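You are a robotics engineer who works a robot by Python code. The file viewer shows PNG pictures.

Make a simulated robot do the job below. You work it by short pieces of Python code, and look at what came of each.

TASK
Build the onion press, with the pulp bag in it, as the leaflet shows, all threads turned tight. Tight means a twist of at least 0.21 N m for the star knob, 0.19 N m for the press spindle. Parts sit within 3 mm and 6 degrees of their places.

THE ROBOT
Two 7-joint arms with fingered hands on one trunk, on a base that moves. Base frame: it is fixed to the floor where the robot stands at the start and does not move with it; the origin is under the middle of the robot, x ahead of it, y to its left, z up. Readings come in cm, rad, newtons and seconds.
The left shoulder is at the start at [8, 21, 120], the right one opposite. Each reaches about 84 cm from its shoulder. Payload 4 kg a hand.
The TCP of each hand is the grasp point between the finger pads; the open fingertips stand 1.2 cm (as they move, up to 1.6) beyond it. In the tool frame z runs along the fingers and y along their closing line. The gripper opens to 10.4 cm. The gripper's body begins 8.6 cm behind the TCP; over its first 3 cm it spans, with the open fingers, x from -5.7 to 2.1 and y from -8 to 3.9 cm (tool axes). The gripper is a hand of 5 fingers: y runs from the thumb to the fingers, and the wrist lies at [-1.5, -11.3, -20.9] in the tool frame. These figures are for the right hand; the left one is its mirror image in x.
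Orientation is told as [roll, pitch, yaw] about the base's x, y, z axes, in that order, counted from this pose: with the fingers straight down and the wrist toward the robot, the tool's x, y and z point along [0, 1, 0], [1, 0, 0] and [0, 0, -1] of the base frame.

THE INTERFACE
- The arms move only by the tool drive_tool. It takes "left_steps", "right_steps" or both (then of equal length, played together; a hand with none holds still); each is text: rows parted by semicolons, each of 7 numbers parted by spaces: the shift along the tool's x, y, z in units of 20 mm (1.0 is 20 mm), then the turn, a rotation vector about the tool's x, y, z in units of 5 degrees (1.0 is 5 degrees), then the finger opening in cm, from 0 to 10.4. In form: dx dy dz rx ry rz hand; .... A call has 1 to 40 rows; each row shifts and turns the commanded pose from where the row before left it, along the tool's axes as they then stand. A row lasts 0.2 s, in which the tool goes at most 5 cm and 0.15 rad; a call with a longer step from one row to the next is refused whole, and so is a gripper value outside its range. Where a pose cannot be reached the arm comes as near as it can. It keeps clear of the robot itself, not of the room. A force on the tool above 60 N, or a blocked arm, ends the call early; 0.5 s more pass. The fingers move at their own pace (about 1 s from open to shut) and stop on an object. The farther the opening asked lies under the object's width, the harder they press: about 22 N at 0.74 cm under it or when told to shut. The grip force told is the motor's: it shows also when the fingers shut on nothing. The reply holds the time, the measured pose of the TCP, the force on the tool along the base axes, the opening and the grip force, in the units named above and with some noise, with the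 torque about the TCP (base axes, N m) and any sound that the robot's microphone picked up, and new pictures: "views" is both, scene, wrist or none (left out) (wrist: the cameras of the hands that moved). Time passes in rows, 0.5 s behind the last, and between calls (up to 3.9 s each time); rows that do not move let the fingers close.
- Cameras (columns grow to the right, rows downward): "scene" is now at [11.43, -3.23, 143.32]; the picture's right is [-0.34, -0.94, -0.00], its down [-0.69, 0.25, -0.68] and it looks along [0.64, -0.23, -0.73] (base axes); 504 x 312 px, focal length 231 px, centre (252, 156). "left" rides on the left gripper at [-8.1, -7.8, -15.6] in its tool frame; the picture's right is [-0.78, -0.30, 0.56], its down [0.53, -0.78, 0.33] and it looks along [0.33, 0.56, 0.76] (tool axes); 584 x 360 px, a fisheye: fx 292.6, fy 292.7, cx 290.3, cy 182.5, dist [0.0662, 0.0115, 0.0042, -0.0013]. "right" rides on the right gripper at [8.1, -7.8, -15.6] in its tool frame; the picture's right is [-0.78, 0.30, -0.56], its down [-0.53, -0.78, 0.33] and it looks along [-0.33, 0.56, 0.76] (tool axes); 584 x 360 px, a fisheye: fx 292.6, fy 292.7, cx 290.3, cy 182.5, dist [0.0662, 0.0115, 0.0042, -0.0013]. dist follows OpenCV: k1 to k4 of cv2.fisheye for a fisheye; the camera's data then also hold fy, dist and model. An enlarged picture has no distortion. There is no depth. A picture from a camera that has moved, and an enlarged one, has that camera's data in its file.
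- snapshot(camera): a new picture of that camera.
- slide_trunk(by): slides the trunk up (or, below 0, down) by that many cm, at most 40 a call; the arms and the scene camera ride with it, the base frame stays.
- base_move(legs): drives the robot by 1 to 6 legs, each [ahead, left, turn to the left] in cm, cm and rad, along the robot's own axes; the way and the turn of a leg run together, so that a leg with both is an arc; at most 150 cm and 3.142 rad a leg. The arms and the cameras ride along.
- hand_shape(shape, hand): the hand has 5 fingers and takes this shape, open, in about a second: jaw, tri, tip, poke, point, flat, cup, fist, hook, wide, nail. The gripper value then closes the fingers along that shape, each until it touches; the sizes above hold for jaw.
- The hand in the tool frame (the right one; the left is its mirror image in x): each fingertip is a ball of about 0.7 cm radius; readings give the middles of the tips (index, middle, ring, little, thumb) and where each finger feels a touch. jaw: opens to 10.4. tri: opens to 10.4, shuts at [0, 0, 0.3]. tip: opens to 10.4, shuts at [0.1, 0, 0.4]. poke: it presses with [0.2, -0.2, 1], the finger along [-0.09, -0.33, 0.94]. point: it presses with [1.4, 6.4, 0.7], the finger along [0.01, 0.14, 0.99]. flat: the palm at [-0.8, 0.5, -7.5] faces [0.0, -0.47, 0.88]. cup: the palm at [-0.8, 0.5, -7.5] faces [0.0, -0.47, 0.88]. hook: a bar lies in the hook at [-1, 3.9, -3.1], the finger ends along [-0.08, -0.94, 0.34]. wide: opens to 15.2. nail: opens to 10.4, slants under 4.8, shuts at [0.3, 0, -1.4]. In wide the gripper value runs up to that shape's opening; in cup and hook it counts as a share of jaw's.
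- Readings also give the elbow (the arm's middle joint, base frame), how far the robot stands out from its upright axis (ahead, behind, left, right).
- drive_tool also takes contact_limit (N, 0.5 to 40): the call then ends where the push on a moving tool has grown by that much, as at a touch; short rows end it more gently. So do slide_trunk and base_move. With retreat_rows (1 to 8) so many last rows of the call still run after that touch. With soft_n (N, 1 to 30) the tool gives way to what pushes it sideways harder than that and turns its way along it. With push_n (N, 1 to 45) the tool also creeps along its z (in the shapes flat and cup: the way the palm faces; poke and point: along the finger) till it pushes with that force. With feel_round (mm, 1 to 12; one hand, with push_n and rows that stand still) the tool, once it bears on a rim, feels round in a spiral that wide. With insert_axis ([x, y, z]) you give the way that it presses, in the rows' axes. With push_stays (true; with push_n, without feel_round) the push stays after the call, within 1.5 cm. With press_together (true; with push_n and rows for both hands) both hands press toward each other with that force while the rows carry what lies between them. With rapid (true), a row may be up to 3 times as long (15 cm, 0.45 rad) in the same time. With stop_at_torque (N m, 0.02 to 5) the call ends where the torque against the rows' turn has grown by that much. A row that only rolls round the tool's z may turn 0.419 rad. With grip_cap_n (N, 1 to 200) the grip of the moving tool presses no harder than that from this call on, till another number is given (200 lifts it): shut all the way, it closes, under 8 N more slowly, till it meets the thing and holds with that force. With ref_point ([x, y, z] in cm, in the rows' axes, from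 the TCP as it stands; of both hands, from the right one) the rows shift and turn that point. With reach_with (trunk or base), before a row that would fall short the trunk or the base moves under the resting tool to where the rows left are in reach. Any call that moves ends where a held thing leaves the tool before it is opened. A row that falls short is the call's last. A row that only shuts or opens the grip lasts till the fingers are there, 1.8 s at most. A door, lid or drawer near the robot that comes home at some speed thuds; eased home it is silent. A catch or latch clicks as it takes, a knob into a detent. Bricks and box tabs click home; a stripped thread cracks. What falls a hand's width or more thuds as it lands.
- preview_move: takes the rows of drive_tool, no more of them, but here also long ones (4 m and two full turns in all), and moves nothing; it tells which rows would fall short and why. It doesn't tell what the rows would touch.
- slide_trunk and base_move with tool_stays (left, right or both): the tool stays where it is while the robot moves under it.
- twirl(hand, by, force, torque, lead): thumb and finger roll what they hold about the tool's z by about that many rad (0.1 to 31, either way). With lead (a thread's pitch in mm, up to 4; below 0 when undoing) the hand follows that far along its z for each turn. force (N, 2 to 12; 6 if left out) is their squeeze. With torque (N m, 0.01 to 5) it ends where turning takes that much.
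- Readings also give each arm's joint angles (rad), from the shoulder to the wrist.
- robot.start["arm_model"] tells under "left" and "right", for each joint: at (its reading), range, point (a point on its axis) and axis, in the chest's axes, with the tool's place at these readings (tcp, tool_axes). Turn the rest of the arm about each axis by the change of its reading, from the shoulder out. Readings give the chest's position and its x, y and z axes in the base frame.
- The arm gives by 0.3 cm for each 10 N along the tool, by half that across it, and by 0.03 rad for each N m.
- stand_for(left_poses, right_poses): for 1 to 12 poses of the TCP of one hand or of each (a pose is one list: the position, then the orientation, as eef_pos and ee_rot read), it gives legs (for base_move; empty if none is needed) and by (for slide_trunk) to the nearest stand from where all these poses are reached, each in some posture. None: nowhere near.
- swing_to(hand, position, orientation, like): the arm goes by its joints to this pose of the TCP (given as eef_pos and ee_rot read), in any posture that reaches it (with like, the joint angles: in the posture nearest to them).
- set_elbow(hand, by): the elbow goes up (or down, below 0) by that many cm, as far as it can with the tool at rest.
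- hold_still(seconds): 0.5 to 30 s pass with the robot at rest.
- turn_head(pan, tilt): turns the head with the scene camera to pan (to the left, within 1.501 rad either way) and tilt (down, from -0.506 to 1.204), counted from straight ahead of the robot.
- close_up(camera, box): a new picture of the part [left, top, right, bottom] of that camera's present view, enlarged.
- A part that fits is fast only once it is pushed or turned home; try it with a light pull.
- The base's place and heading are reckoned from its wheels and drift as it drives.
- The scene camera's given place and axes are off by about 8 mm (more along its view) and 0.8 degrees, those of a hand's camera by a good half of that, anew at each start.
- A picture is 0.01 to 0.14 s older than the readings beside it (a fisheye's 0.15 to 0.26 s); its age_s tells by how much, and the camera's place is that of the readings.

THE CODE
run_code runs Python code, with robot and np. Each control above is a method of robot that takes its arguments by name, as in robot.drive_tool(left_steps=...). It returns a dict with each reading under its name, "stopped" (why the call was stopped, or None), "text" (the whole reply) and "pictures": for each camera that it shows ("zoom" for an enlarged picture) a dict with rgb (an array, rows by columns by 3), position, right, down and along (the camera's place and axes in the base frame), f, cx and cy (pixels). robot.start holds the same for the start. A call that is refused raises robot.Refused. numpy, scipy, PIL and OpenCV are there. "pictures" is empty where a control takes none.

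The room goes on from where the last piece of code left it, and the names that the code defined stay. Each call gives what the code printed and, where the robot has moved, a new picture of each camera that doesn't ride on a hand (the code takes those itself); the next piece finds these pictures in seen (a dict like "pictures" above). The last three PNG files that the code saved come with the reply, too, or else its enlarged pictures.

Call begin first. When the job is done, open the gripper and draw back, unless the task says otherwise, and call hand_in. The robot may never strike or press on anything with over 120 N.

Request:
begin()

```text
The code runs in /workdir/runs/start0.
time_s: 0.0
left_eef_pos: [42.33, -6.65, 114.26]
left_ee_rot: [0.001, 0.004, -0.001]
left_contact_force: [0.3, -0.7, 0.5]
left_torque: [-0.01, -0.04, 0.0]
left_width: 10.36
left_grip_force: 0.0
left_shape: jaw
left_fingertips: [[-0.56, 5.76, 0.29], [0.98, 5.94, 0.42], [2.78, 6.0, -0.02], [4.28, 5.74, -1.89], [0.0, -5.89, 0.16]]
left_joint angles: [-1.183, 1.223, 0.421, 1.656, -1.047, -2.012, 0.066]
left_elbow: [17.4, -4.7, 108.38]
right_eef_pos: [35.68, -47.43, 117.66]
right_ee_rot: [0.001, 0.002, 0.001]
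right_contact_force: [1.4, 0.8, -0.5]
right_torque: [-0.06, -0.02, -0.03]
right_width: 10.35
right_grip_force: 0.0
right_shape: jaw
right_fingertips: [[0.61, 5.85, 0.26], [-1.09, 6.0, 0.38], [-2.75, 5.94, 0.04], [-4.29, 5.76, -1.81], [0.03, -5.94, 0.21]]
right_joint angles: [1.456, 1.361, -0.478, 1.681, 1.36, -2.012, -0.028]
right_elbow: [10.26, -49.9, 111.85]
trunk travel left (down, up): [-57.5, 26.5]
robot x, y, heading: [0.16, -0.07, -0.002]
stands out: [49.9, 27.0, 29.2, 56.0]
chest position: [0.35, -0.2, 119.96]
chest axes: [[1.0, 0.0, -0.0018], [0.0, 1.0, 0.0022], [0.0018, -0.0022, 1.0]]
head pan, tilt: [-0.342, 0.82]
at 0 s; pictures: scene
```

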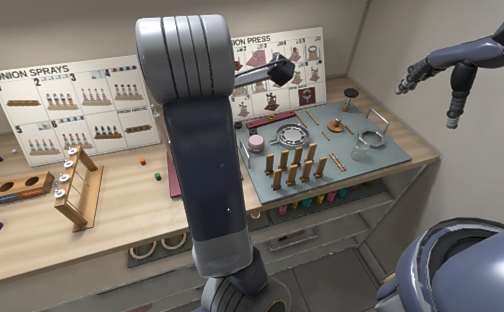

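```python
import numpy as np, json
from PIL import Image
print(robot.start.keys())
print(robot.start['arm_model'])
print({k:v for k,v in robot.start['pictures']['scene'].items() if k!='rgb'})
r=robot.close_up(camera='scene',box=[230,20,340,120]); Image.fromarray(r['pictures']['zoom']['rgb']).save('a.png')
print(r['pictures']['zoom']['rgb'].shape)
r=robot.close_up(camera='scene',box=[230,80,420,210]); Image.fromarray(r['pictures']['zoom']['rgb']).save('b.png')
print(r['text'])
```

```text
dict_keys(['stopped', 'text', 'time_s', 'left_eef_pos', 'left_ee_rot', 'left_contact_force', 'left_torque', 'left_width', 'left_grip_force', 'left_shape', 'left_fingertips', 'left_joint angles', 'left_elbow', 'right_eef_pos', 'right_ee_rot', 'right_contact_force', 'right_torque', 'right_width', 'right_grip_force', 'right_shape', 'right_fingertips', 'right_joint angles', 'right_elbow', 'trunk travel left (down, up)', 'robot x, y, heading', 'stands out', 'chest position', 'chest axes', 'head pan, tilt', 'pictures', 'arm_model'])
{'left': {'at': [-1.18333, 1.22295, 0.41993, 1.65719, -1.04772, -2.01289, 0.06562], 'range': [[-1.8675, 1.8675], [-1.15192, 2.16421], [-2.56563, 2.56563], [0.03491, 2.56563], [-2.86234, 2.86234], [-2.00713, 2.00713], [-3.00197, 3.00197]], 'point': [[7.78, 21.28, 6.98], [7.79, 21.26, -0.02], [10.99, 13.42, -3.07], [17.48, -4.61, -11.89], [21.11, -3.39, -2.86], [30.51, -4.55, 15.2], [34.74, -4.56, 9.62]], 'axis': [[-0.0018, 0.0022, 1.0], [-0.9258, -0.3779, -0.0008], [-0.3559, 0.8712, 0.3383], [-0.7936, -0.4729, 0.3829], [-0.461, 0.0565, -0.8856], [-0.0524, -0.998, -0.0364], [-0.6035, 0.0026, 0.7973]], 'slides': [False, False, False, False, False, False, False], 'tcp': [41.91, -6.11, -5.69], 'tool_axes': [[0.0001, 1.0, -0.0031], [1.0, -0.0001, 0.0021], [0.0021, -0.0031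, -1.0]]}, 'right': {'at': [1.45526, 1.36083, -0.47857, 1.68005, 1.35944, -2.01271, -0.02758], 'range': [[-1.8675, 1.8675], [-1.15192, 2.16421], [-2.56563, 2.56563], [0.03491, 2.56563], [-2.86234, 2.86234], [-2.00713, 2.00713], [-3.00197, 3.00197]], 'point': [[7.78, -20.72, 7.07], [7.79, -20.74, 0.07], [8.81, -29.49, -1.79], [10.23, -49.64, -7.85], [14.33, -47.89, 0.88], [23.76, -48.34, 18.96], [27.99, -48.36, 13.38]], 'axis': [[0.0018, -0.0022, -1.0], [-0.9933, -0.1153, -0.0015], [0.1131, -0.972, -0.2061], [-0.8715, -0.1967, 0.4492], [0.462, -0.0221, 0.8866], [-0.022, -0.9997, -0.0134], [0.6039, -0.0026, -0.7971]], 'slides': [False, False, False, False, False, False, False], 'tcp': [35.16, -46.91, -1.93], 'tool_axes': [[0.0001, 1.0, -0.0032], [1.0, 0.0, 0.0026], [0.0026, -0.0032, -1.0]]}}
{'position': array([ 11.43,  -3.23, 143.32]), 'right': array([-0.3357, -0.942 , -0.0015]), 'down': array([-0.6897,  0.2469, -0.6807]), 'along': array([ 0.6416, -0.2275, -0.7325]), 'f': 230.7, 'cx': 252.0, 'cy': 156.0, 'age_s': 0.021}
(312, 504, 3)
2.40 times; it has an f, cx and cy of its own
at 0 s; pictures: a.png, b.png
```

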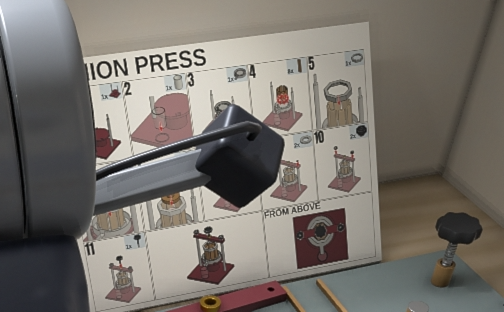

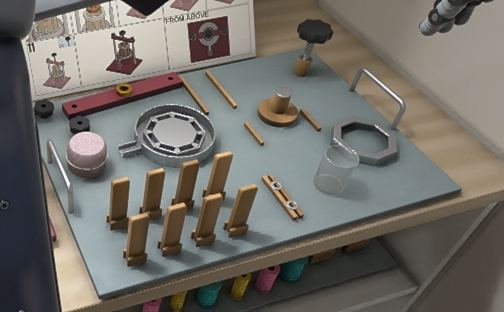

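```python
import numpy as np, cv2
from scipy.spatial.transform import Rotation as Rot
from PIL import Image, ImageDraw
np.set_printoptions(precision=3,suppress=True,linewidth=160)
R0=np.array([[0,1,0],[1,0,0],[0,0,-1.]]).T
def rpy2R(rpy): return Rot.from_euler('xyz',rpy).as_matrix()@R0
def R2rpy(R): return Rot.from_matrix(R@R0.T).as_euler('xyz')
S={}
def upd(r):
    for k,v in r.items():
        if k not in('pictures',): S[k]=v
    return r
upd(robot.start)
def pose(h): return np.array(S[h+'_eef_pos'],float), rpy2R(S[h+'_ee_rot'])
GRIP={'left':10.4,'right':10.4}
def mkrows(p0,Ra,wps,g,step=3.0,astep=0.12):
    rows=[];p=np.array(p0,float);R=Ra.copy()
    for (p1,R1) in wps:
        p1=np.array(p1,float)
        if R1 is None: R1=R
        rv=Rot.from_matrix(R.T@R1).as_rotvec()
        n=int(max(1,np.ceil(np.linalg.norm(p1-p)/step),np.ceil(np.linalg.norm(rv)/astep)))
        d=(p1-p)/n; dR=Rot.from_rotvec(rv/n).as_matrix()
        for i in range(n):
            rows.append(list(R.T@d/2.0)+list(np.degrees(rv/n)/5)+[g])
            R=R@dR
        p=p1
    return rows
def fmt(rows): return '; '.join(' '.join('%.4f'%x for x in r) for r in rows)
def brief(r,hs=('left','right')):
    s='t=%.1f stop=%s'%(r.get('time_s',0),r.get('stopped'))
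    for h in hs:
        s+='\n %s p=%s rpy=%s F=%s T=%s w=%s gf=%s'%(h,r.get(h+'_eef_pos'),r.get(h+'_ee_rot'),r.get(h+'_contact_force'),r.get(h+'_torque'),r.get(h+'_width'),r.get(h+'_grip_force'))
    print(s)
def go(h,p=None,R=None,g=None,step=3.0,astep=0.12,wps=None,hold=0,q=False,**kw):
    p0,Ra=pose(h)
    if g is not None: GRIP[h]=g
    if wps is None: wps=[(p0 if p is None else p,R)]
    rows=mkrows(p0,Ra,wps,GRIP[h],step,astep)+[[0]*6+[GRIP[h]]]*hold
    for i in range(0,len(rows),40):
        r=upd(robot.drive_tool(**{h+'_steps':fmt(rows[i:i+40])},**kw))
        if r['stopped']: break
    if not q: brief(r,(h,))
    return r
def prev(h,p,R=None):
    p0,Ra=pose(h)
    rows=mkrows(p0,Ra,[(p,R)],GRIP[h],5,0.15)
    r=robot.preview_move(**{h+'_steps':fmt(rows[:40])}); print(r['text']); return r
def save(pic,name,scale=1):
    im=Image.fromarray(pic['rgb'])
    if scale!=1: im=im.resize((int(im.width*scale),int(im.height*scale)),Image.LANCZOS)
    im.save(name)
def snap(cam,name=None,scale=1):
    r=robot.snapshot(camera=cam); pic=r['pictures'][cam]
    if name: save(pic,name,scale)
    return pic
def zoom(cam,box,name=None,scale=1):
    r=robot.close_up(camera=cam,box=box); pic=r['pictures']['zoom']
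    if name: save(pic,name,scale)
    return pic
prev('left',[35,40,117])
r=go('left',[35,40,117])
print(r['text'])
```

```text
every row is in reach
left fingertips at the last pose, as now bent (base frame): [[40.6, 39.5, 116.6], [40.7, 41.2, 116.5], [40.8, 42.9, 116.9], [40.5, 44.4, 118.8], [28.9, 40.1, 116.7]]
t=4.4 stop=None
 left p=[34.87, 40.26, 116.95] rpy=[0.001, 0.005, -0.001] F=[-0.4, -0.1, 0.0] T=[-0.01, 0.02, 0.02] w=10.36 gf=0.1
time_s: 4.4
left_eef_pos: [34.87, 40.26, 116.95]
left_ee_rot: [0.001, 0.005, -0.001]
left_contact_force: [-0.4, -0.1, 0.0]
left_torque: [-0.01, 0.02, 0.02]
left_width: 10.36
left_grip_force: 0.1
left_shape: jaw
left_fingertips: [[-0.56, 5.76, 0.29], [0.98, 5.94, 0.42], [2.78, 6.0, -0.02], [4.28, 5.74, -1.89], [0.0, -5.89, 0.16]]
left_joint angles: [-0.15, 1.986, 1.105, 1.906, -1.47, -1.991, -1.702]
left_elbow: [35.27, 14.81, 131.41]
right_eef_pos: [35.66, -47.42, 117.68]
right_ee_rot: [0.001, 0.002, 0.001]
right_contact_force: [0.6, -0.7, -0.4]
right_torque: [0.02, -0.01, -0.01]
right_width: 10.35
right_grip_force: 0.1
right_shape: jaw
right_fingertips: [[0.61, 5.85, 0.26], [-1.09, 6.0, 0.38], [-2.75, 5.94, 0.04], [-4.29, 5.76, -1.81], [0.03, -5.94, 0.21]]
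right_joint angles: [1.456, 1.358, -0.476, 1.676, 1.358, -2.014, -0.033]
right_elbow: [10.26, -49.9, 111.85]
left joints allow a turn about the tool's z of: [0.0, -2.967]
trunk travel left (down, up): [-57.5, 26.5]
robot x, y, heading: [0.16, -0.07, -0.002]
stands out: [43.2, 27.0, 46.5, 55.8]
chest position: [0.22, -0.03, 120.14]
chest axes: [[1.0, 0.0, -0.0019], [0.0, 1.0, 0.0008], [0.0019, -0.0008, 1.0]]
head pan, tilt: [-0.342, 0.82]
at 4 s; pictures: scene
```

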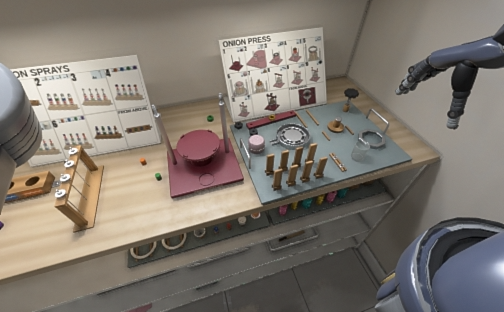

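```python
z=zoom('scene',[215,22,335,122],'a.png',2)
z=zoom('scene',[145,85,265,205],'b.png',2)
z=zoom('scene',[225,85,415,210],'c.png',2)
```

```text
at 4 s; pictures: a.png, b.png, c.png
```

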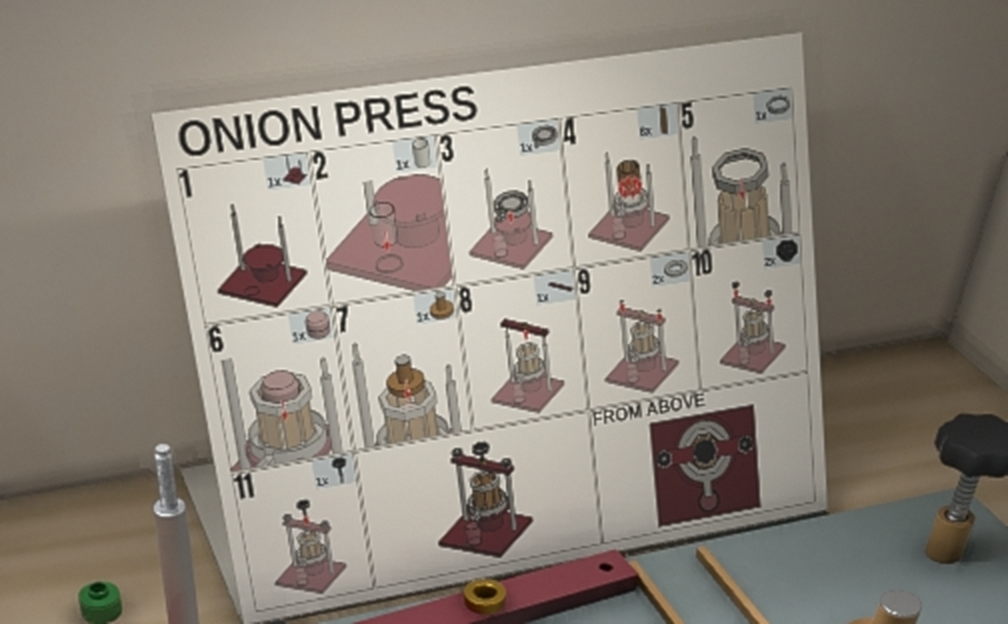

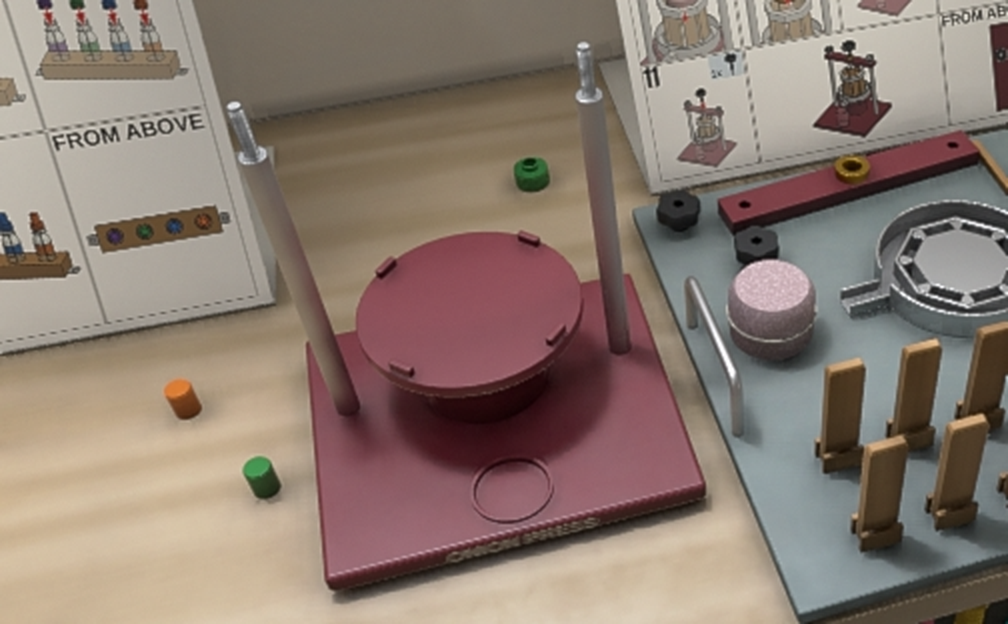

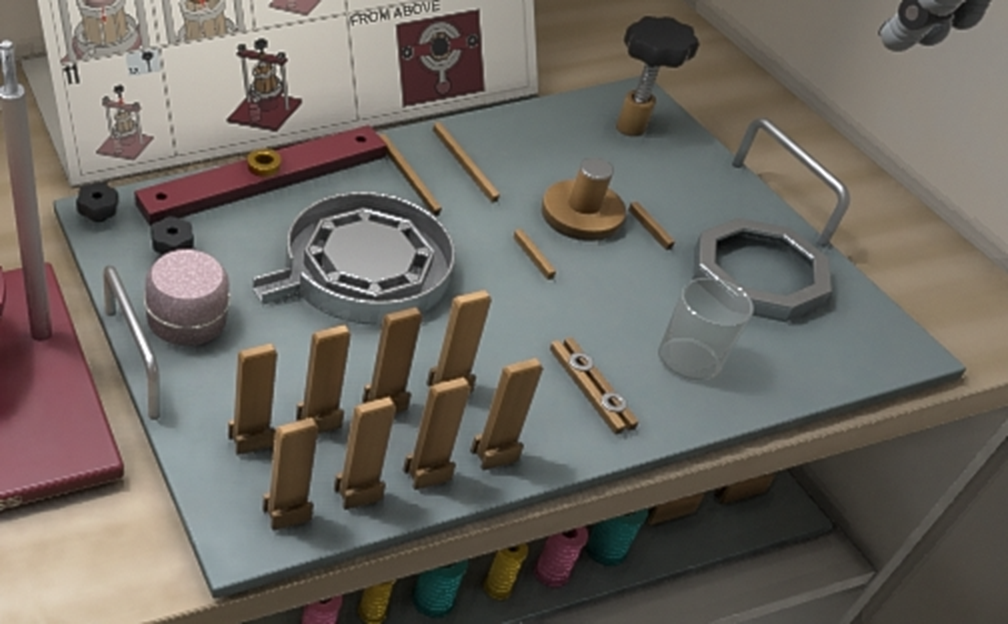

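```python
z=zoom('scene',[218,38,282,78],'a.png',2)
z=zoom('scene',[268,32,332,72],'b.png',2)
z=zoom('scene',[222,62,306,115],'c.png',2)
```

```text
at 4 s; pictures: a.png, b.png, c.png
```

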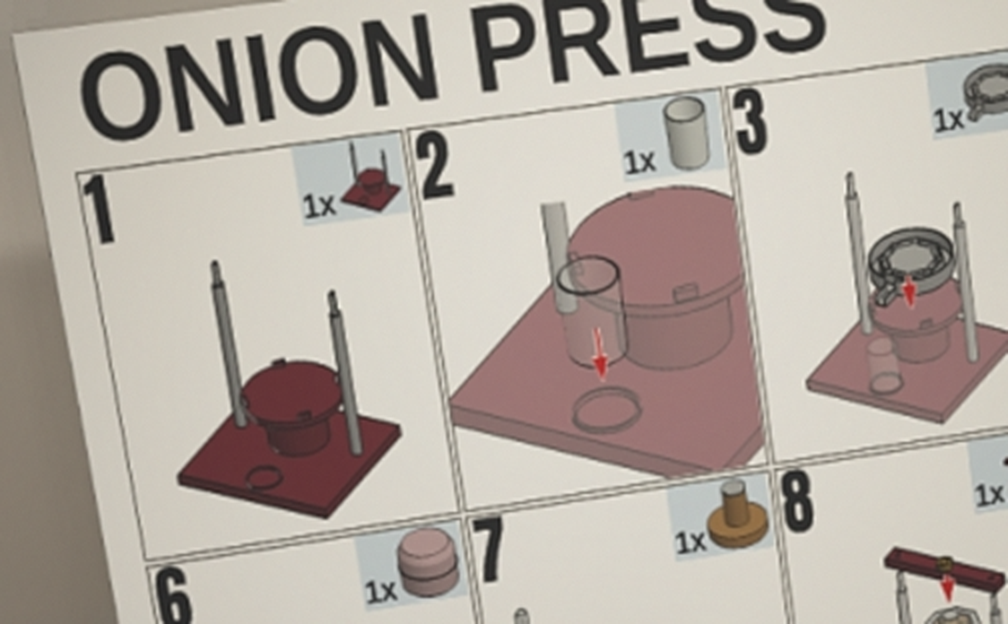

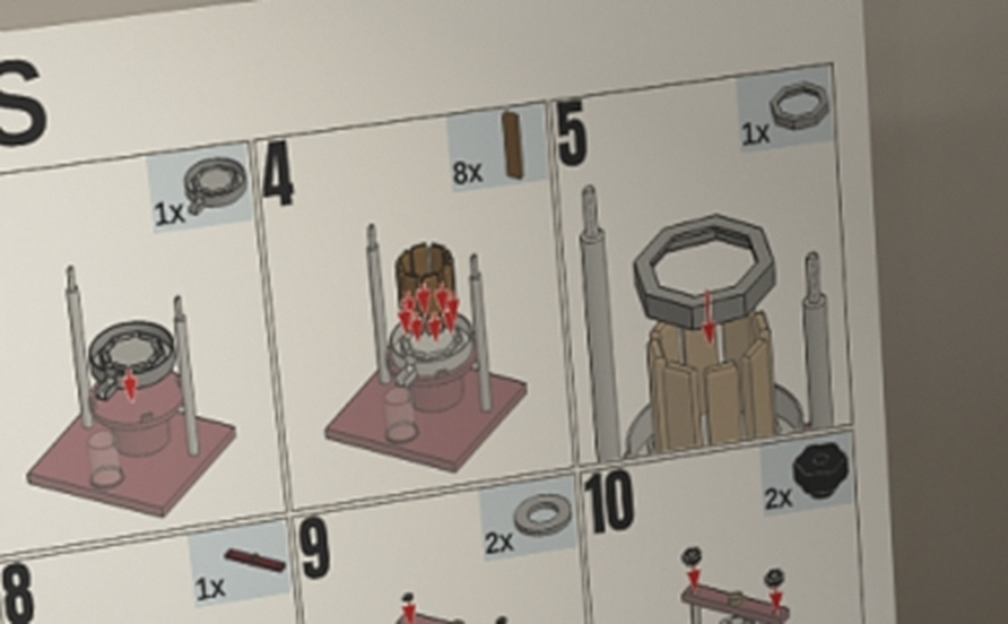

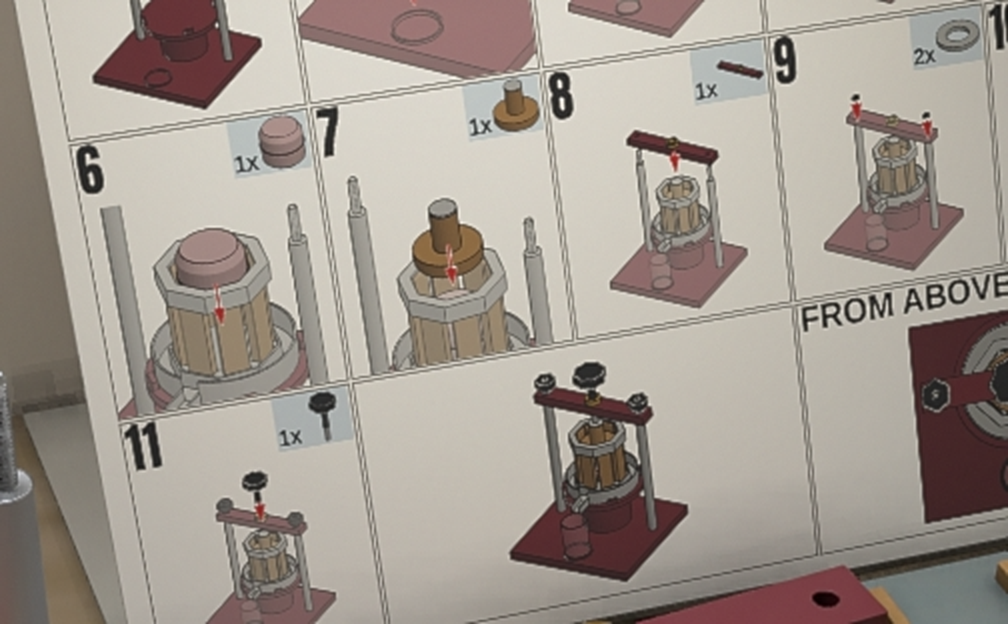

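```python
ps=snap('scene'); pr=snap('right','a.png',2); pl=snap('left','b.png',2)
print({k:v for k,v in pr.items() if k!='rgb'})
print({k:v for k,v in ps.items() if k!='rgb'})
z=zoom('scene',[280,78,330,112],'c.png',2)
```

```text
{'position': array([ 27.92, -39.4 , 133.33]), 'right': array([ 0.297, -0.778,  0.553]), 'down': array([-0.778, -0.533, -0.332]), 'along': array([ 0.553, -0.332, -0.764]), 'f': 292.6, 'cx': 290.3, 'cy': 182.5, 'fy': 292.7, 'dist': array([ 0.066,  0.011,  0.004, -0.001]), 'model': 'fisheye', 'age_s': 0.224}
{'position': array([ 11.46,  -3.04, 143.37]), 'right': array([-0.336, -0.942, -0.   ]), 'down': array([-0.69 ,  0.246, -0.681]), 'along': array([ 0.641, -0.229, -0.732]), 'f': 230.7, 'cx': 252.0, 'cy': 156.0, 'age_s': 0.051}
at 4 s; pictures: a.png, b.png, c.png
```

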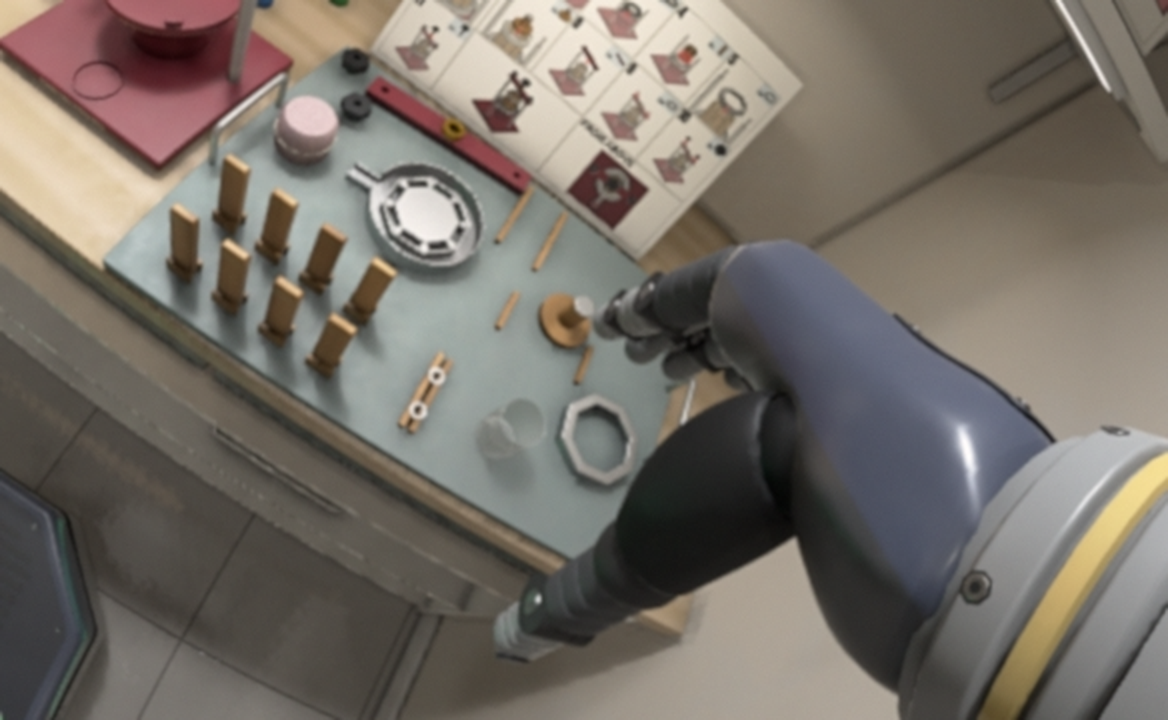

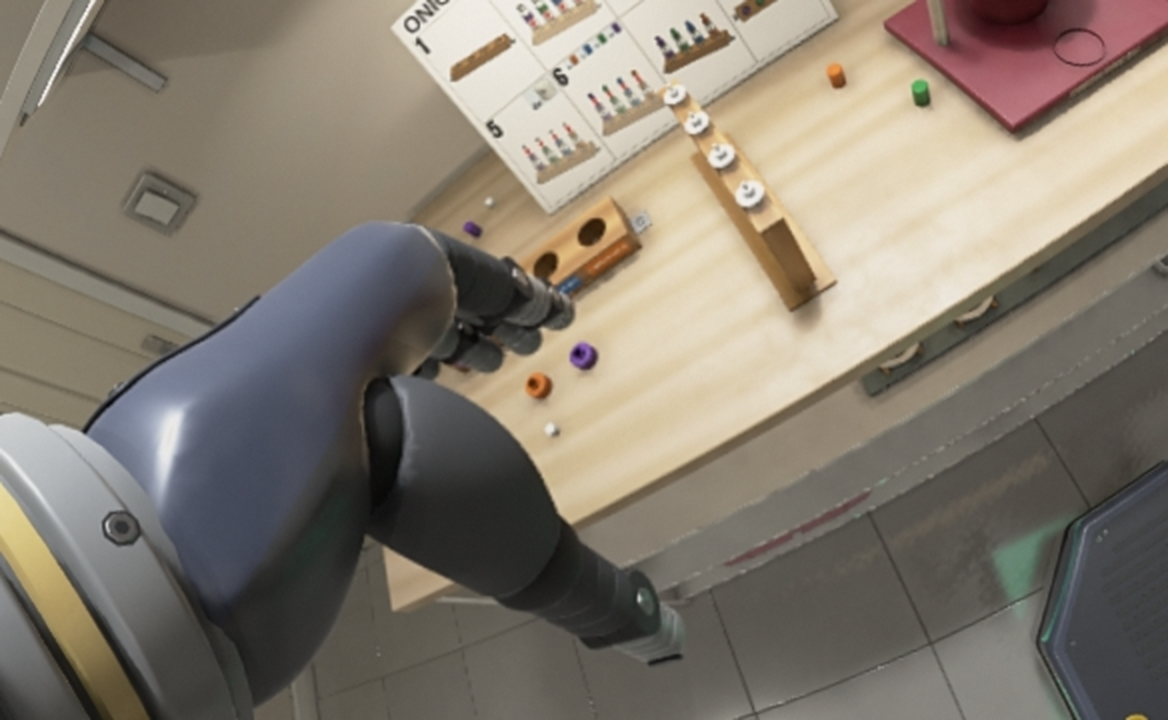

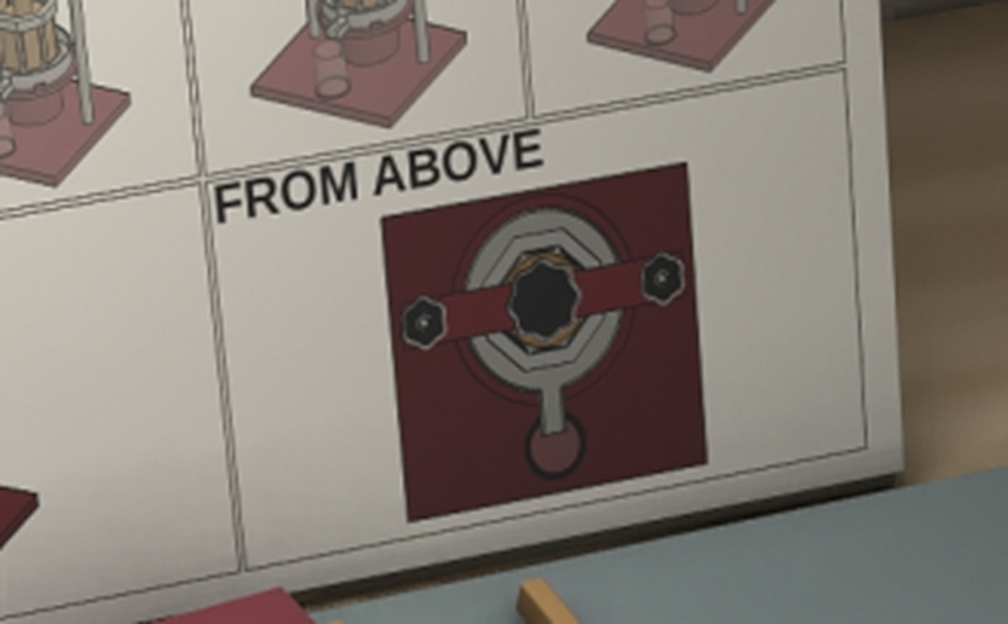

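```python
DIST=np.array([0.0662,0.0115,0.0042,-0.0013])
def camR(pic): 
    M=np.array([pic['right'],pic['down'],pic['along']],float).T
    U,_,Vt=np.linalg.svd(M); return U@Vt
def rayc(pic,u,v):
    x=(u-pic['cx'])/pic['f']; y=(v-pic['cy'])/pic.get('fy',pic['f'])
    if pic.get('model')=='fisheye':
        td=np.hypot(x,y); t=td
        for _ in range(20):
            t=t-(t*(1+DIST[0]*t**2+DIST[1]*t**4+DIST[2]*t**6+DIST[3]*t**8)-td)/(1+3*DIST[0]*t**2+5*DIST[1]*t**4+7*DIST[2]*t**6+9*DIST[3]*t**8)
        d=np.array([np.sin(t)*x/max(td,1e-9),np.sin(t)*y/max(td,1e-9),np.cos(t)])
    else: d=np.array([x,y,1.]); d/=np.linalg.norm(d)
    return d
def ray(pic,u,v): return np.array(pic['position'],float),camR(pic)@rayc(pic,u,v)
def proj(pic,P):
    P=np.atleast_2d(np.array(P,float)); c=(P-np.array(pic['position']))@camR(pic)
    if pic.get('model')=='fisheye':
        r=np.hypot(c[:,0],c[:,1]); t=np.arctan2(r,c[:,2]); td=t*(1+DIST[0]*t**2+DIST[1]*t**4+DIST[2]*t**6+DIST[3]*t**8)
        x=td*c[:,0]/np.maximum(r,1e-9); y=td*c[:,1]/np.maximum(r,1e-9)
    else: x=c[:,0]/c[:,2]; y=c[:,1]/c[:,2]
    return np.stack([x*pic['f']+pic['cx'],y*pic.get('fy',pic['f'])+pic['cy']],1)
def onz(pic,u,v,z):
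    o,d=ray(pic,u,v); return o+d*(z-o[2])/d[2]
def tri(*obs):
    A=np.zeros((3,3));b=np.zeros(3);rs=[]
    for pic,u,v in obs:
        o,d=ray(pic,u,v); M=np.eye(3)-np.outer(d,d); A+=M; b+=M@o; rs.append((o,M))
    P=np.linalg.solve(A,b)
    return P,np.array([np.linalg.norm(M@(P-o)) for o,M in rs])
print('ring',tri((ps,206.3,179),(pr,49,40),(pl,540,23.5)))
print('basecorner FR',tri((ps,243.5,181),(pr,79,82)))
print('tray FL',tri((ps,262,203),(pr,53,131)))
print('washer',tri((ps,334.5,158),(pr,218,188)))
print('bar nut',tri((ps,271.5,116),(pr,227,64)))
print('green',tri((ps,158,176),(pl,460,46)))
```

```text
ring (array([57.028, -4.803, 87.096]), array([0.718, 0.315, 0.494]))
basecorner FR (array([ 54.107, -15.091,  85.042]), array([0.617, 0.617]))
tray FL (array([ 44.43 , -17.779,  84.69 ]), array([0.185, 0.185]))
washer (array([ 52.068, -47.168,  85.537]), array([0.199, 0.199]))
bar nut (array([ 77.894, -34.848,  87.66 ]), array([0.011, 0.011]))
green (array([63.043,  9.519, 87.18 ]), array([0.423, 0.423]))
at 4 s; pictures: none, as the robot has not moved
```

```python
r=upd(robot.turn_head(pan=0,tilt=1.2)); p1=r['pictures']['scene']; save(p1,'a.png',2)
r=upd(robot.turn_head(pan=-1.1,tilt=0.7)); p2=r['pictures']['scene']; save(p2,'b.png',2)
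r=upd(robot.turn_head(pan=-0.3,tilt=0.2)); p3=r['pictures']['scene']; save(p3,'c.png',2)
r=upd(robot.turn_head(pan=-0.3,tilt=0.85))
```

```text
at 10 s; pictures: scene, a.png, b.png, c.png
```

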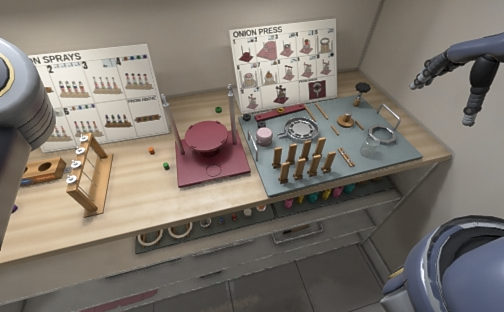

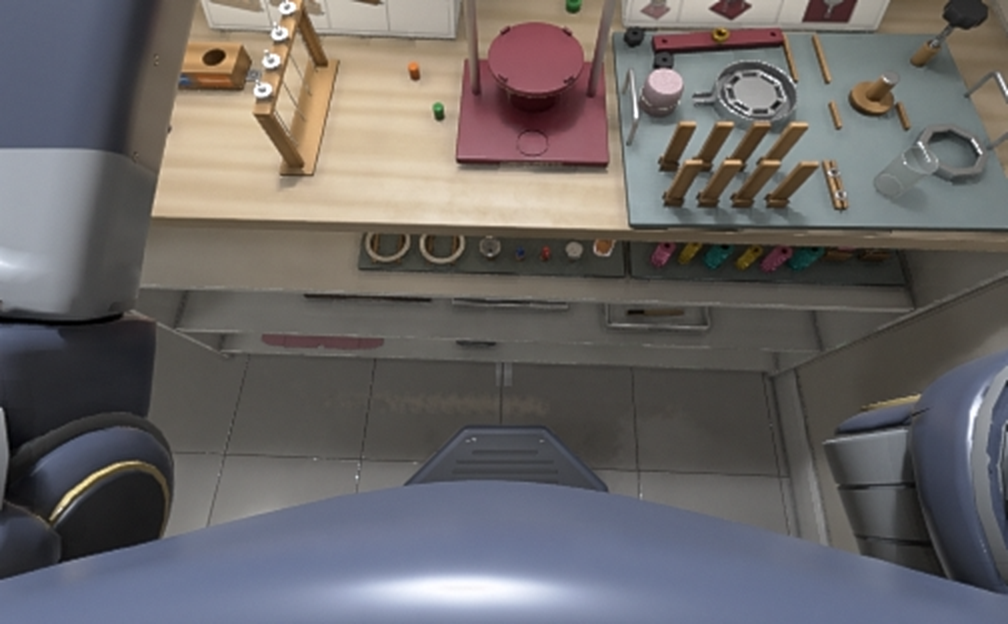

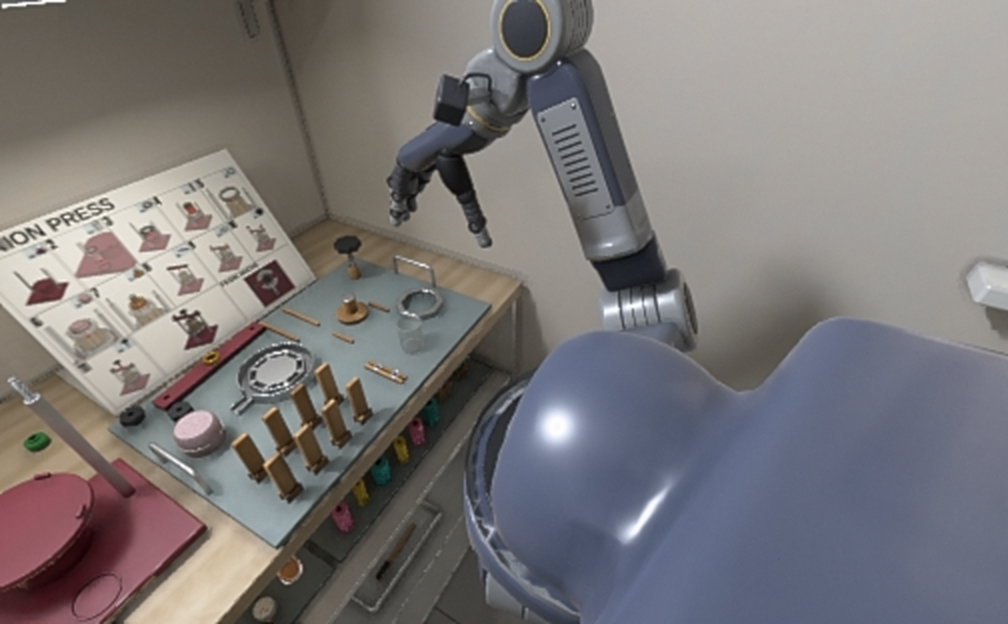

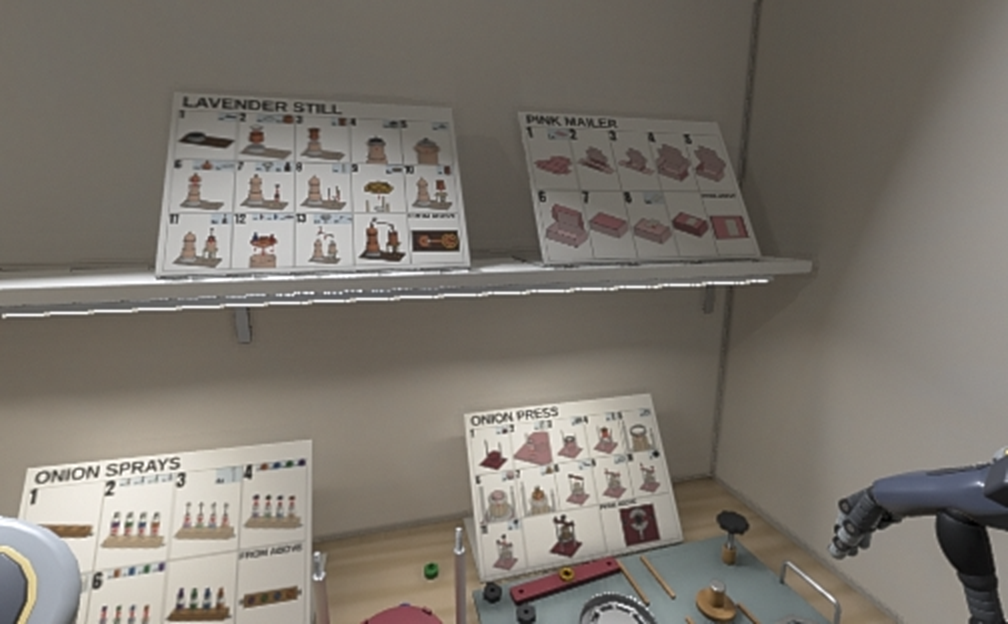

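```python
for z in (15,20,25,30): print('base front',z,onz(p1,253,213,z))
print('plinth',onz(p1,253,181,0),'right wall',onz(p1,395,255,0),onz(p1,387,187,0))
print('table edge',onz(p1,253,113,85),onz(p1,100,108,85),onz(p1,490,116,85))
print('corner',onz(p3,357,239,85))
r=upd(robot.slide_trunk(by=10)); brief(r)
r=upd(robot.turn_head(pan=-0.3,tilt=0.2)); p4=r['pictures']['scene']; save(p4,'a.png',2)
r=upd(robot.turn_head(pan=0,tilt=1.2)); p5=r['pictures']['scene']; save(p5,'b.png',2)
```

```text
base front 15 [25.203 -0.556 15.   ]
base front 20 [24.568 -0.539 20.   ]
base front 25 [23.932 -0.522 25.   ]
base front 30 [23.297 -0.505 30.   ]
plinth [46.741 -0.644  0.   ] right wall [  4.059 -80.084   0.   ] [ 42.865 -83.796   0.   ]
table edge [43.534 -0.369 85.   ] [45.193 42.609 85.   ] [ 42.521 -65.878  85.   ]
corner [ 98.412 -85.297  85.   ]
t=12.1 stop=None
 left p=[34.91, 40.27, 126.89] rpy=[0.001, 0.005, -0.001] F=[-0.8, 0.9, 0.2] T=[0.05, 0.02, 0.02] w=10.36 gf=0.0
 right p=[35.72, -47.31, 127.72] rpy=[0.001, 0.002, 0.001] F=[-0.4, 0.4, 0.0] T=[0.0, 0.03, 0.02] w=10.35 gf=0.0
at 15 s; pictures: scene, a.png, b.png
```

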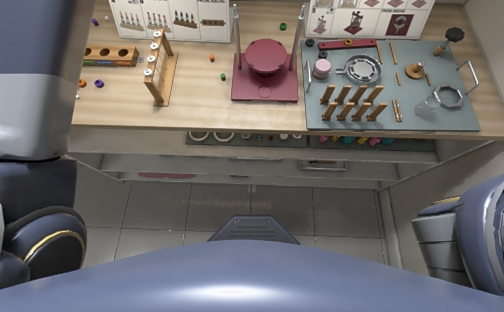

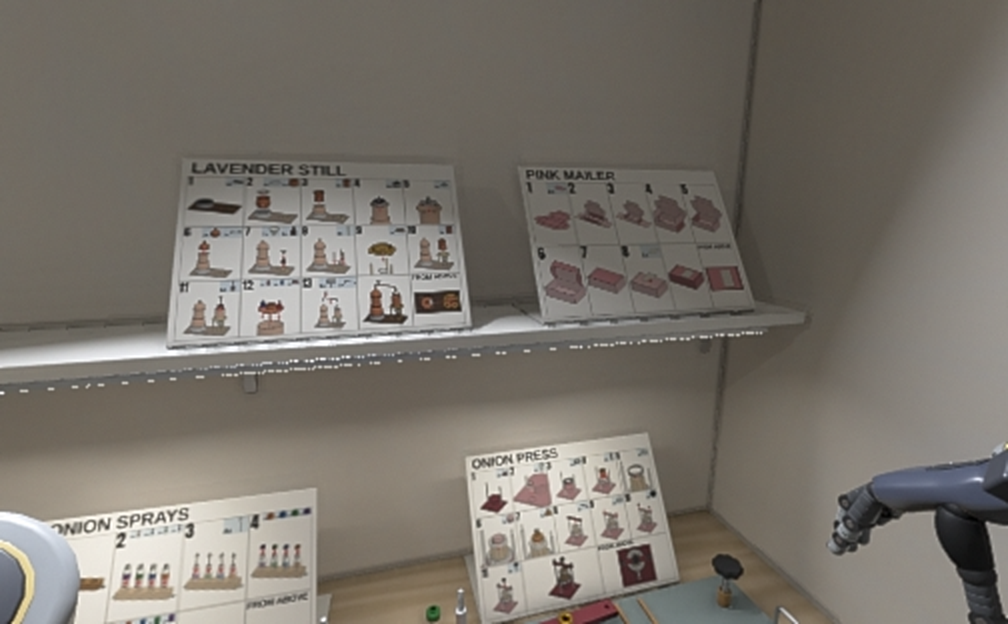

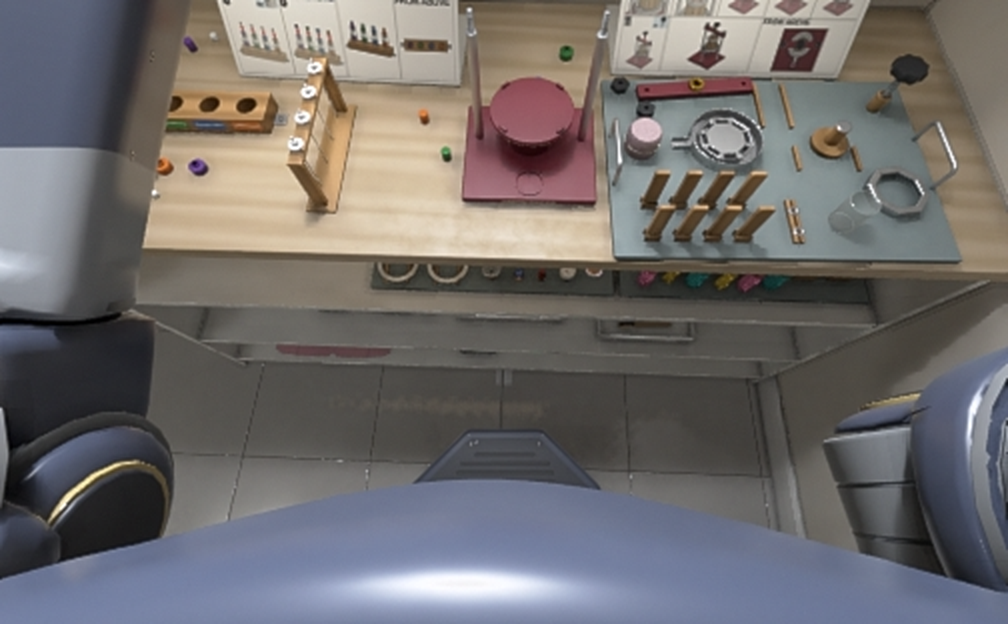

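```python
print('shelf card corner',tri((p3,235,134),(p4,235.5,163.5)))
print('shelf end',tri((p3,406,133),(p4,403,158)))
print('leaflet top',tri((p3,326,197),(p4,324,216.5)),tri((p3,232,207),(p4,232.5,228)))
print('post R',tri((p3,230,265),(p4,230.5,295),(p5,303,6)))
for k,(u,v) in dict(glass=(847,218),hoop=(895,195),plate=(830,143),spindle=(876,106),pan=(724,143),bag=(640,145),k1=(620,88),k2=(646,110),bar=(696,88),ring=(529,184),w=(795,220)).items():
    print(k,onz(p5,u/2,v/2,86))
def P6(p,rpy=(0,0,0)): return list(p)+list(rpy)
r=robot.stand_for(right_poses=[P6([67,-5,97]),P6([67,-5,125]),P6([67,5,116]),P6([57,-5,92]),P6([52,-57,90]),P6([55,-67,87]),P6([74,-68,95]),P6([78,-35,87]),P6([78,-19,87]),P6([49,-22,92])]); print(r['text'])
```

```text
shelf card corner (array([ 83.995, -19.662, 141.694]), array([0.004, 0.004]))
shelf end (array([ 78.022, -83.458, 140.627]), array([0.054, 0.054]))
leaflet top (array([ 96.061, -63.39 , 110.978]), array([0.134, 0.134])) (array([100.479, -21.769, 109.841]), array([0.011, 0.011]))
post R (array([ 68.817, -14.024, 107.137]), array([0.15 , 0.088, 0.205]))
glass [ 50.222 -55.694  86.   ]
hoop [ 54.628 -64.812  86.   ]
plate [ 65.371 -56.802  86.   ]
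spindle [ 73.666 -67.204  86.   ]
pan [ 65.409 -38.393  86.   ]
bag [ 65.007 -23.751  86.   ]
k1 [ 78.042 -21.474  86.   ]
k2 [ 72.827 -25.666  86.   ]
bar [ 78.011 -35.425  86.   ]
ring [56.928 -4.324 86.   ]
w [ 49.862 -47.191  86.   ]
legs: [[15.0, -15.0, 0.0], [0.0, 0.0, 0.262]]
by: 0.0
at 15 s; pictures: scene
```

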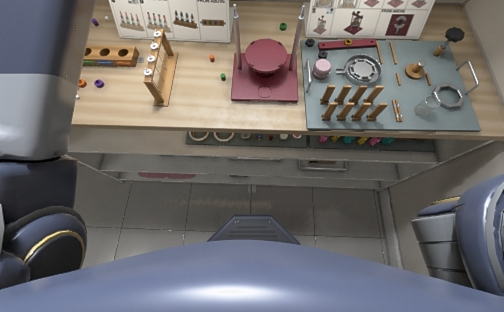

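```python
r=upd(robot.base_move(legs=[[12,-15,0]])); brief(r); print(r['robot x, y, heading'],r['stands out'])
r=upd(robot.turn_head(pan=-0.2,tilt=0.95)); save(r['pictures']['scene'],'a.png',2)
pr=snap('right','b.png',2)
```

```text
t=17.3 stop=None
 left p=[46.79, 25.28, 126.91] rpy=[0.003, 0.005, -0.001] F=[0.0, 0.4, 0.1] T=[0.0, -0.01, 0.02] w=10.36 gf=0.1
 right p=[47.43, -62.52, 127.68] rpy=[0.003, 0.004, 0.001] F=[0.4, -0.2, 0.0] T=[-0.02, -0.01, 0.01] w=10.35 gf=0.1
[11.61, -14.8, -0.005] [43.2, 27.0, 46.4, 56.0]
at 18 s; pictures: scene, a.png, b.png
```

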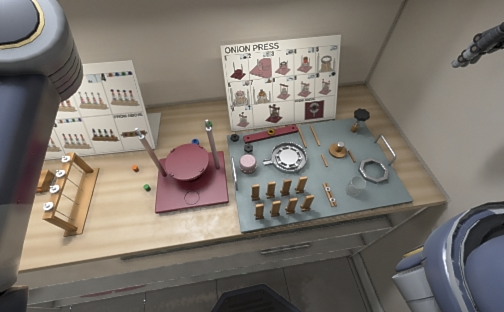

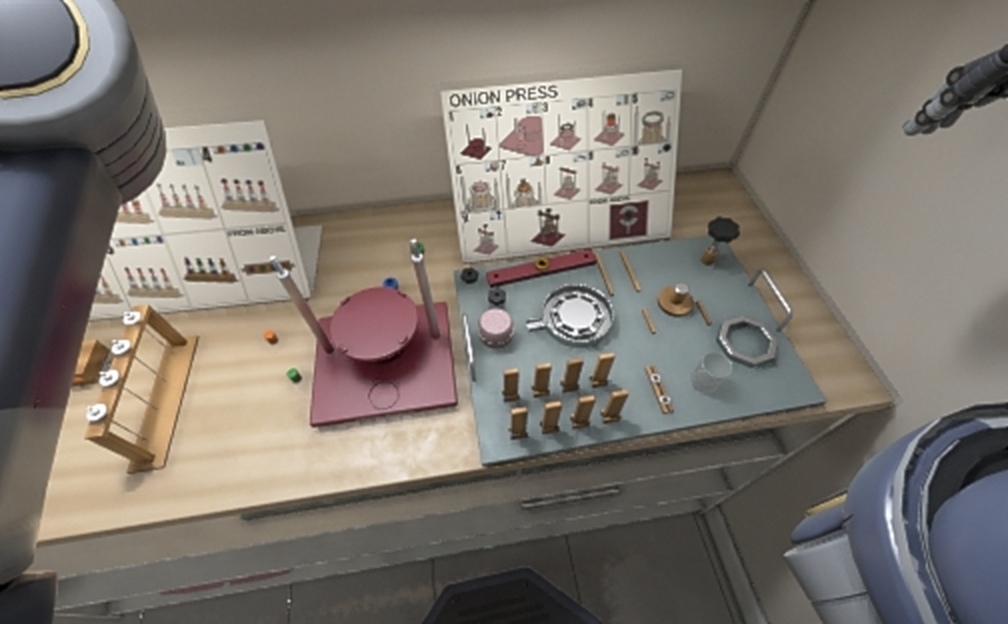

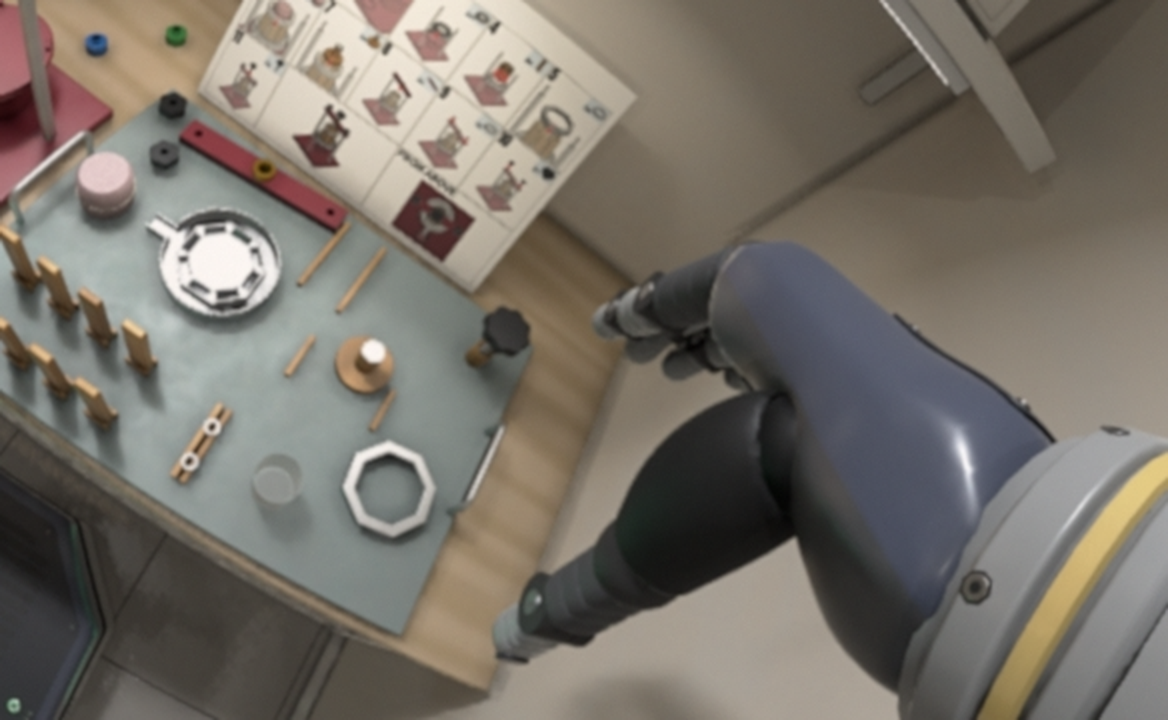

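```python
for i in range(5):
    r=upd(robot.hold_still(seconds=0.5)); print(r['right_eef_pos'],r['right_ee_rot'],r['right_contact_force'],r['right_torque'])
for i in range(3):
    p=snap('right'); print(p['position'],np.round(p['along'],5).tolist())
r=robot.close_up(camera='right',box=[90,0,330,150]); z=r['pictures']['zoom']; print(r.keys()); print({k:v for k,v in z.items() if k!='rgb'},z['rgb'].shape); save(z,'a.png',2)
z=zoom('right',[60,95,160,165],'b.png',2);print({k:v for k,v in z.items() if k!='rgb'},z['rgb'].shape)
```

```text
[47.36, -62.34, 127.66] [0.001, 0.002, 0.001] [-0.3, 0.4, 0.0] [0.0, 0.01, 0.0]
[47.36, -62.35, 127.66] [0.001, 0.002, 0.001] [1.0, -0.2, -0.5] [0.0, -0.01, -0.02]
[47.36, -62.35, 127.66] [0.001, 0.002, 0.001] [-0.1, 1.0, 0.0] [0.0, 0.0, 0.0]
[47.36, -62.35, 127.66] [0.001, 0.002, 0.001] [0.3, 0.8, 0.8] [0.0, 0.0, -0.02]
[47.36, -62.35, 127.66] [0.001, 0.002, 0.001] [0.3, 0.0, -0.8] [-0.01, -0.03, -0.04]
[ 39.55 -54.3  143.29] [0.5553, -0.3329, -0.7621]
[ 39.55 -54.3  143.29] [0.5553, -0.3329, -0.7621]
[ 39.55 -54.3  143.29] [0.5553, -0.3329, -0.7621]
dict_keys(['stopped', 'text', '1.93 times; it has an f, cx and cy of its own', 'pictures'])
{'position': array([ 39.55, -54.3 , 143.29]), 'right': array([ 0.297, -0.777,  0.555]), 'down': array([-0.777, -0.535, -0.333]), 'along': array([ 0.555, -0.333, -0.762]), 'f': 563.7, 'cx': 498.2, 'cy': 550.4, 'age_s': 0.207} (584, 584, 3)
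{'position': array([ 39.55, -54.3 , 143.29]), 'right': array([ 0.297, -0.777,  0.555]), 'down': array([-0.777, -0.535, -0.333]), 'along': array([ 0.555, -0.333, -0.762]), 'f': 1172.3, 'cx': 1135.3, 'cy': 544.3, 'age_s': 0.207} (584, 584, 3)
at 21 s; pictures: scene, a.png, b.png
```

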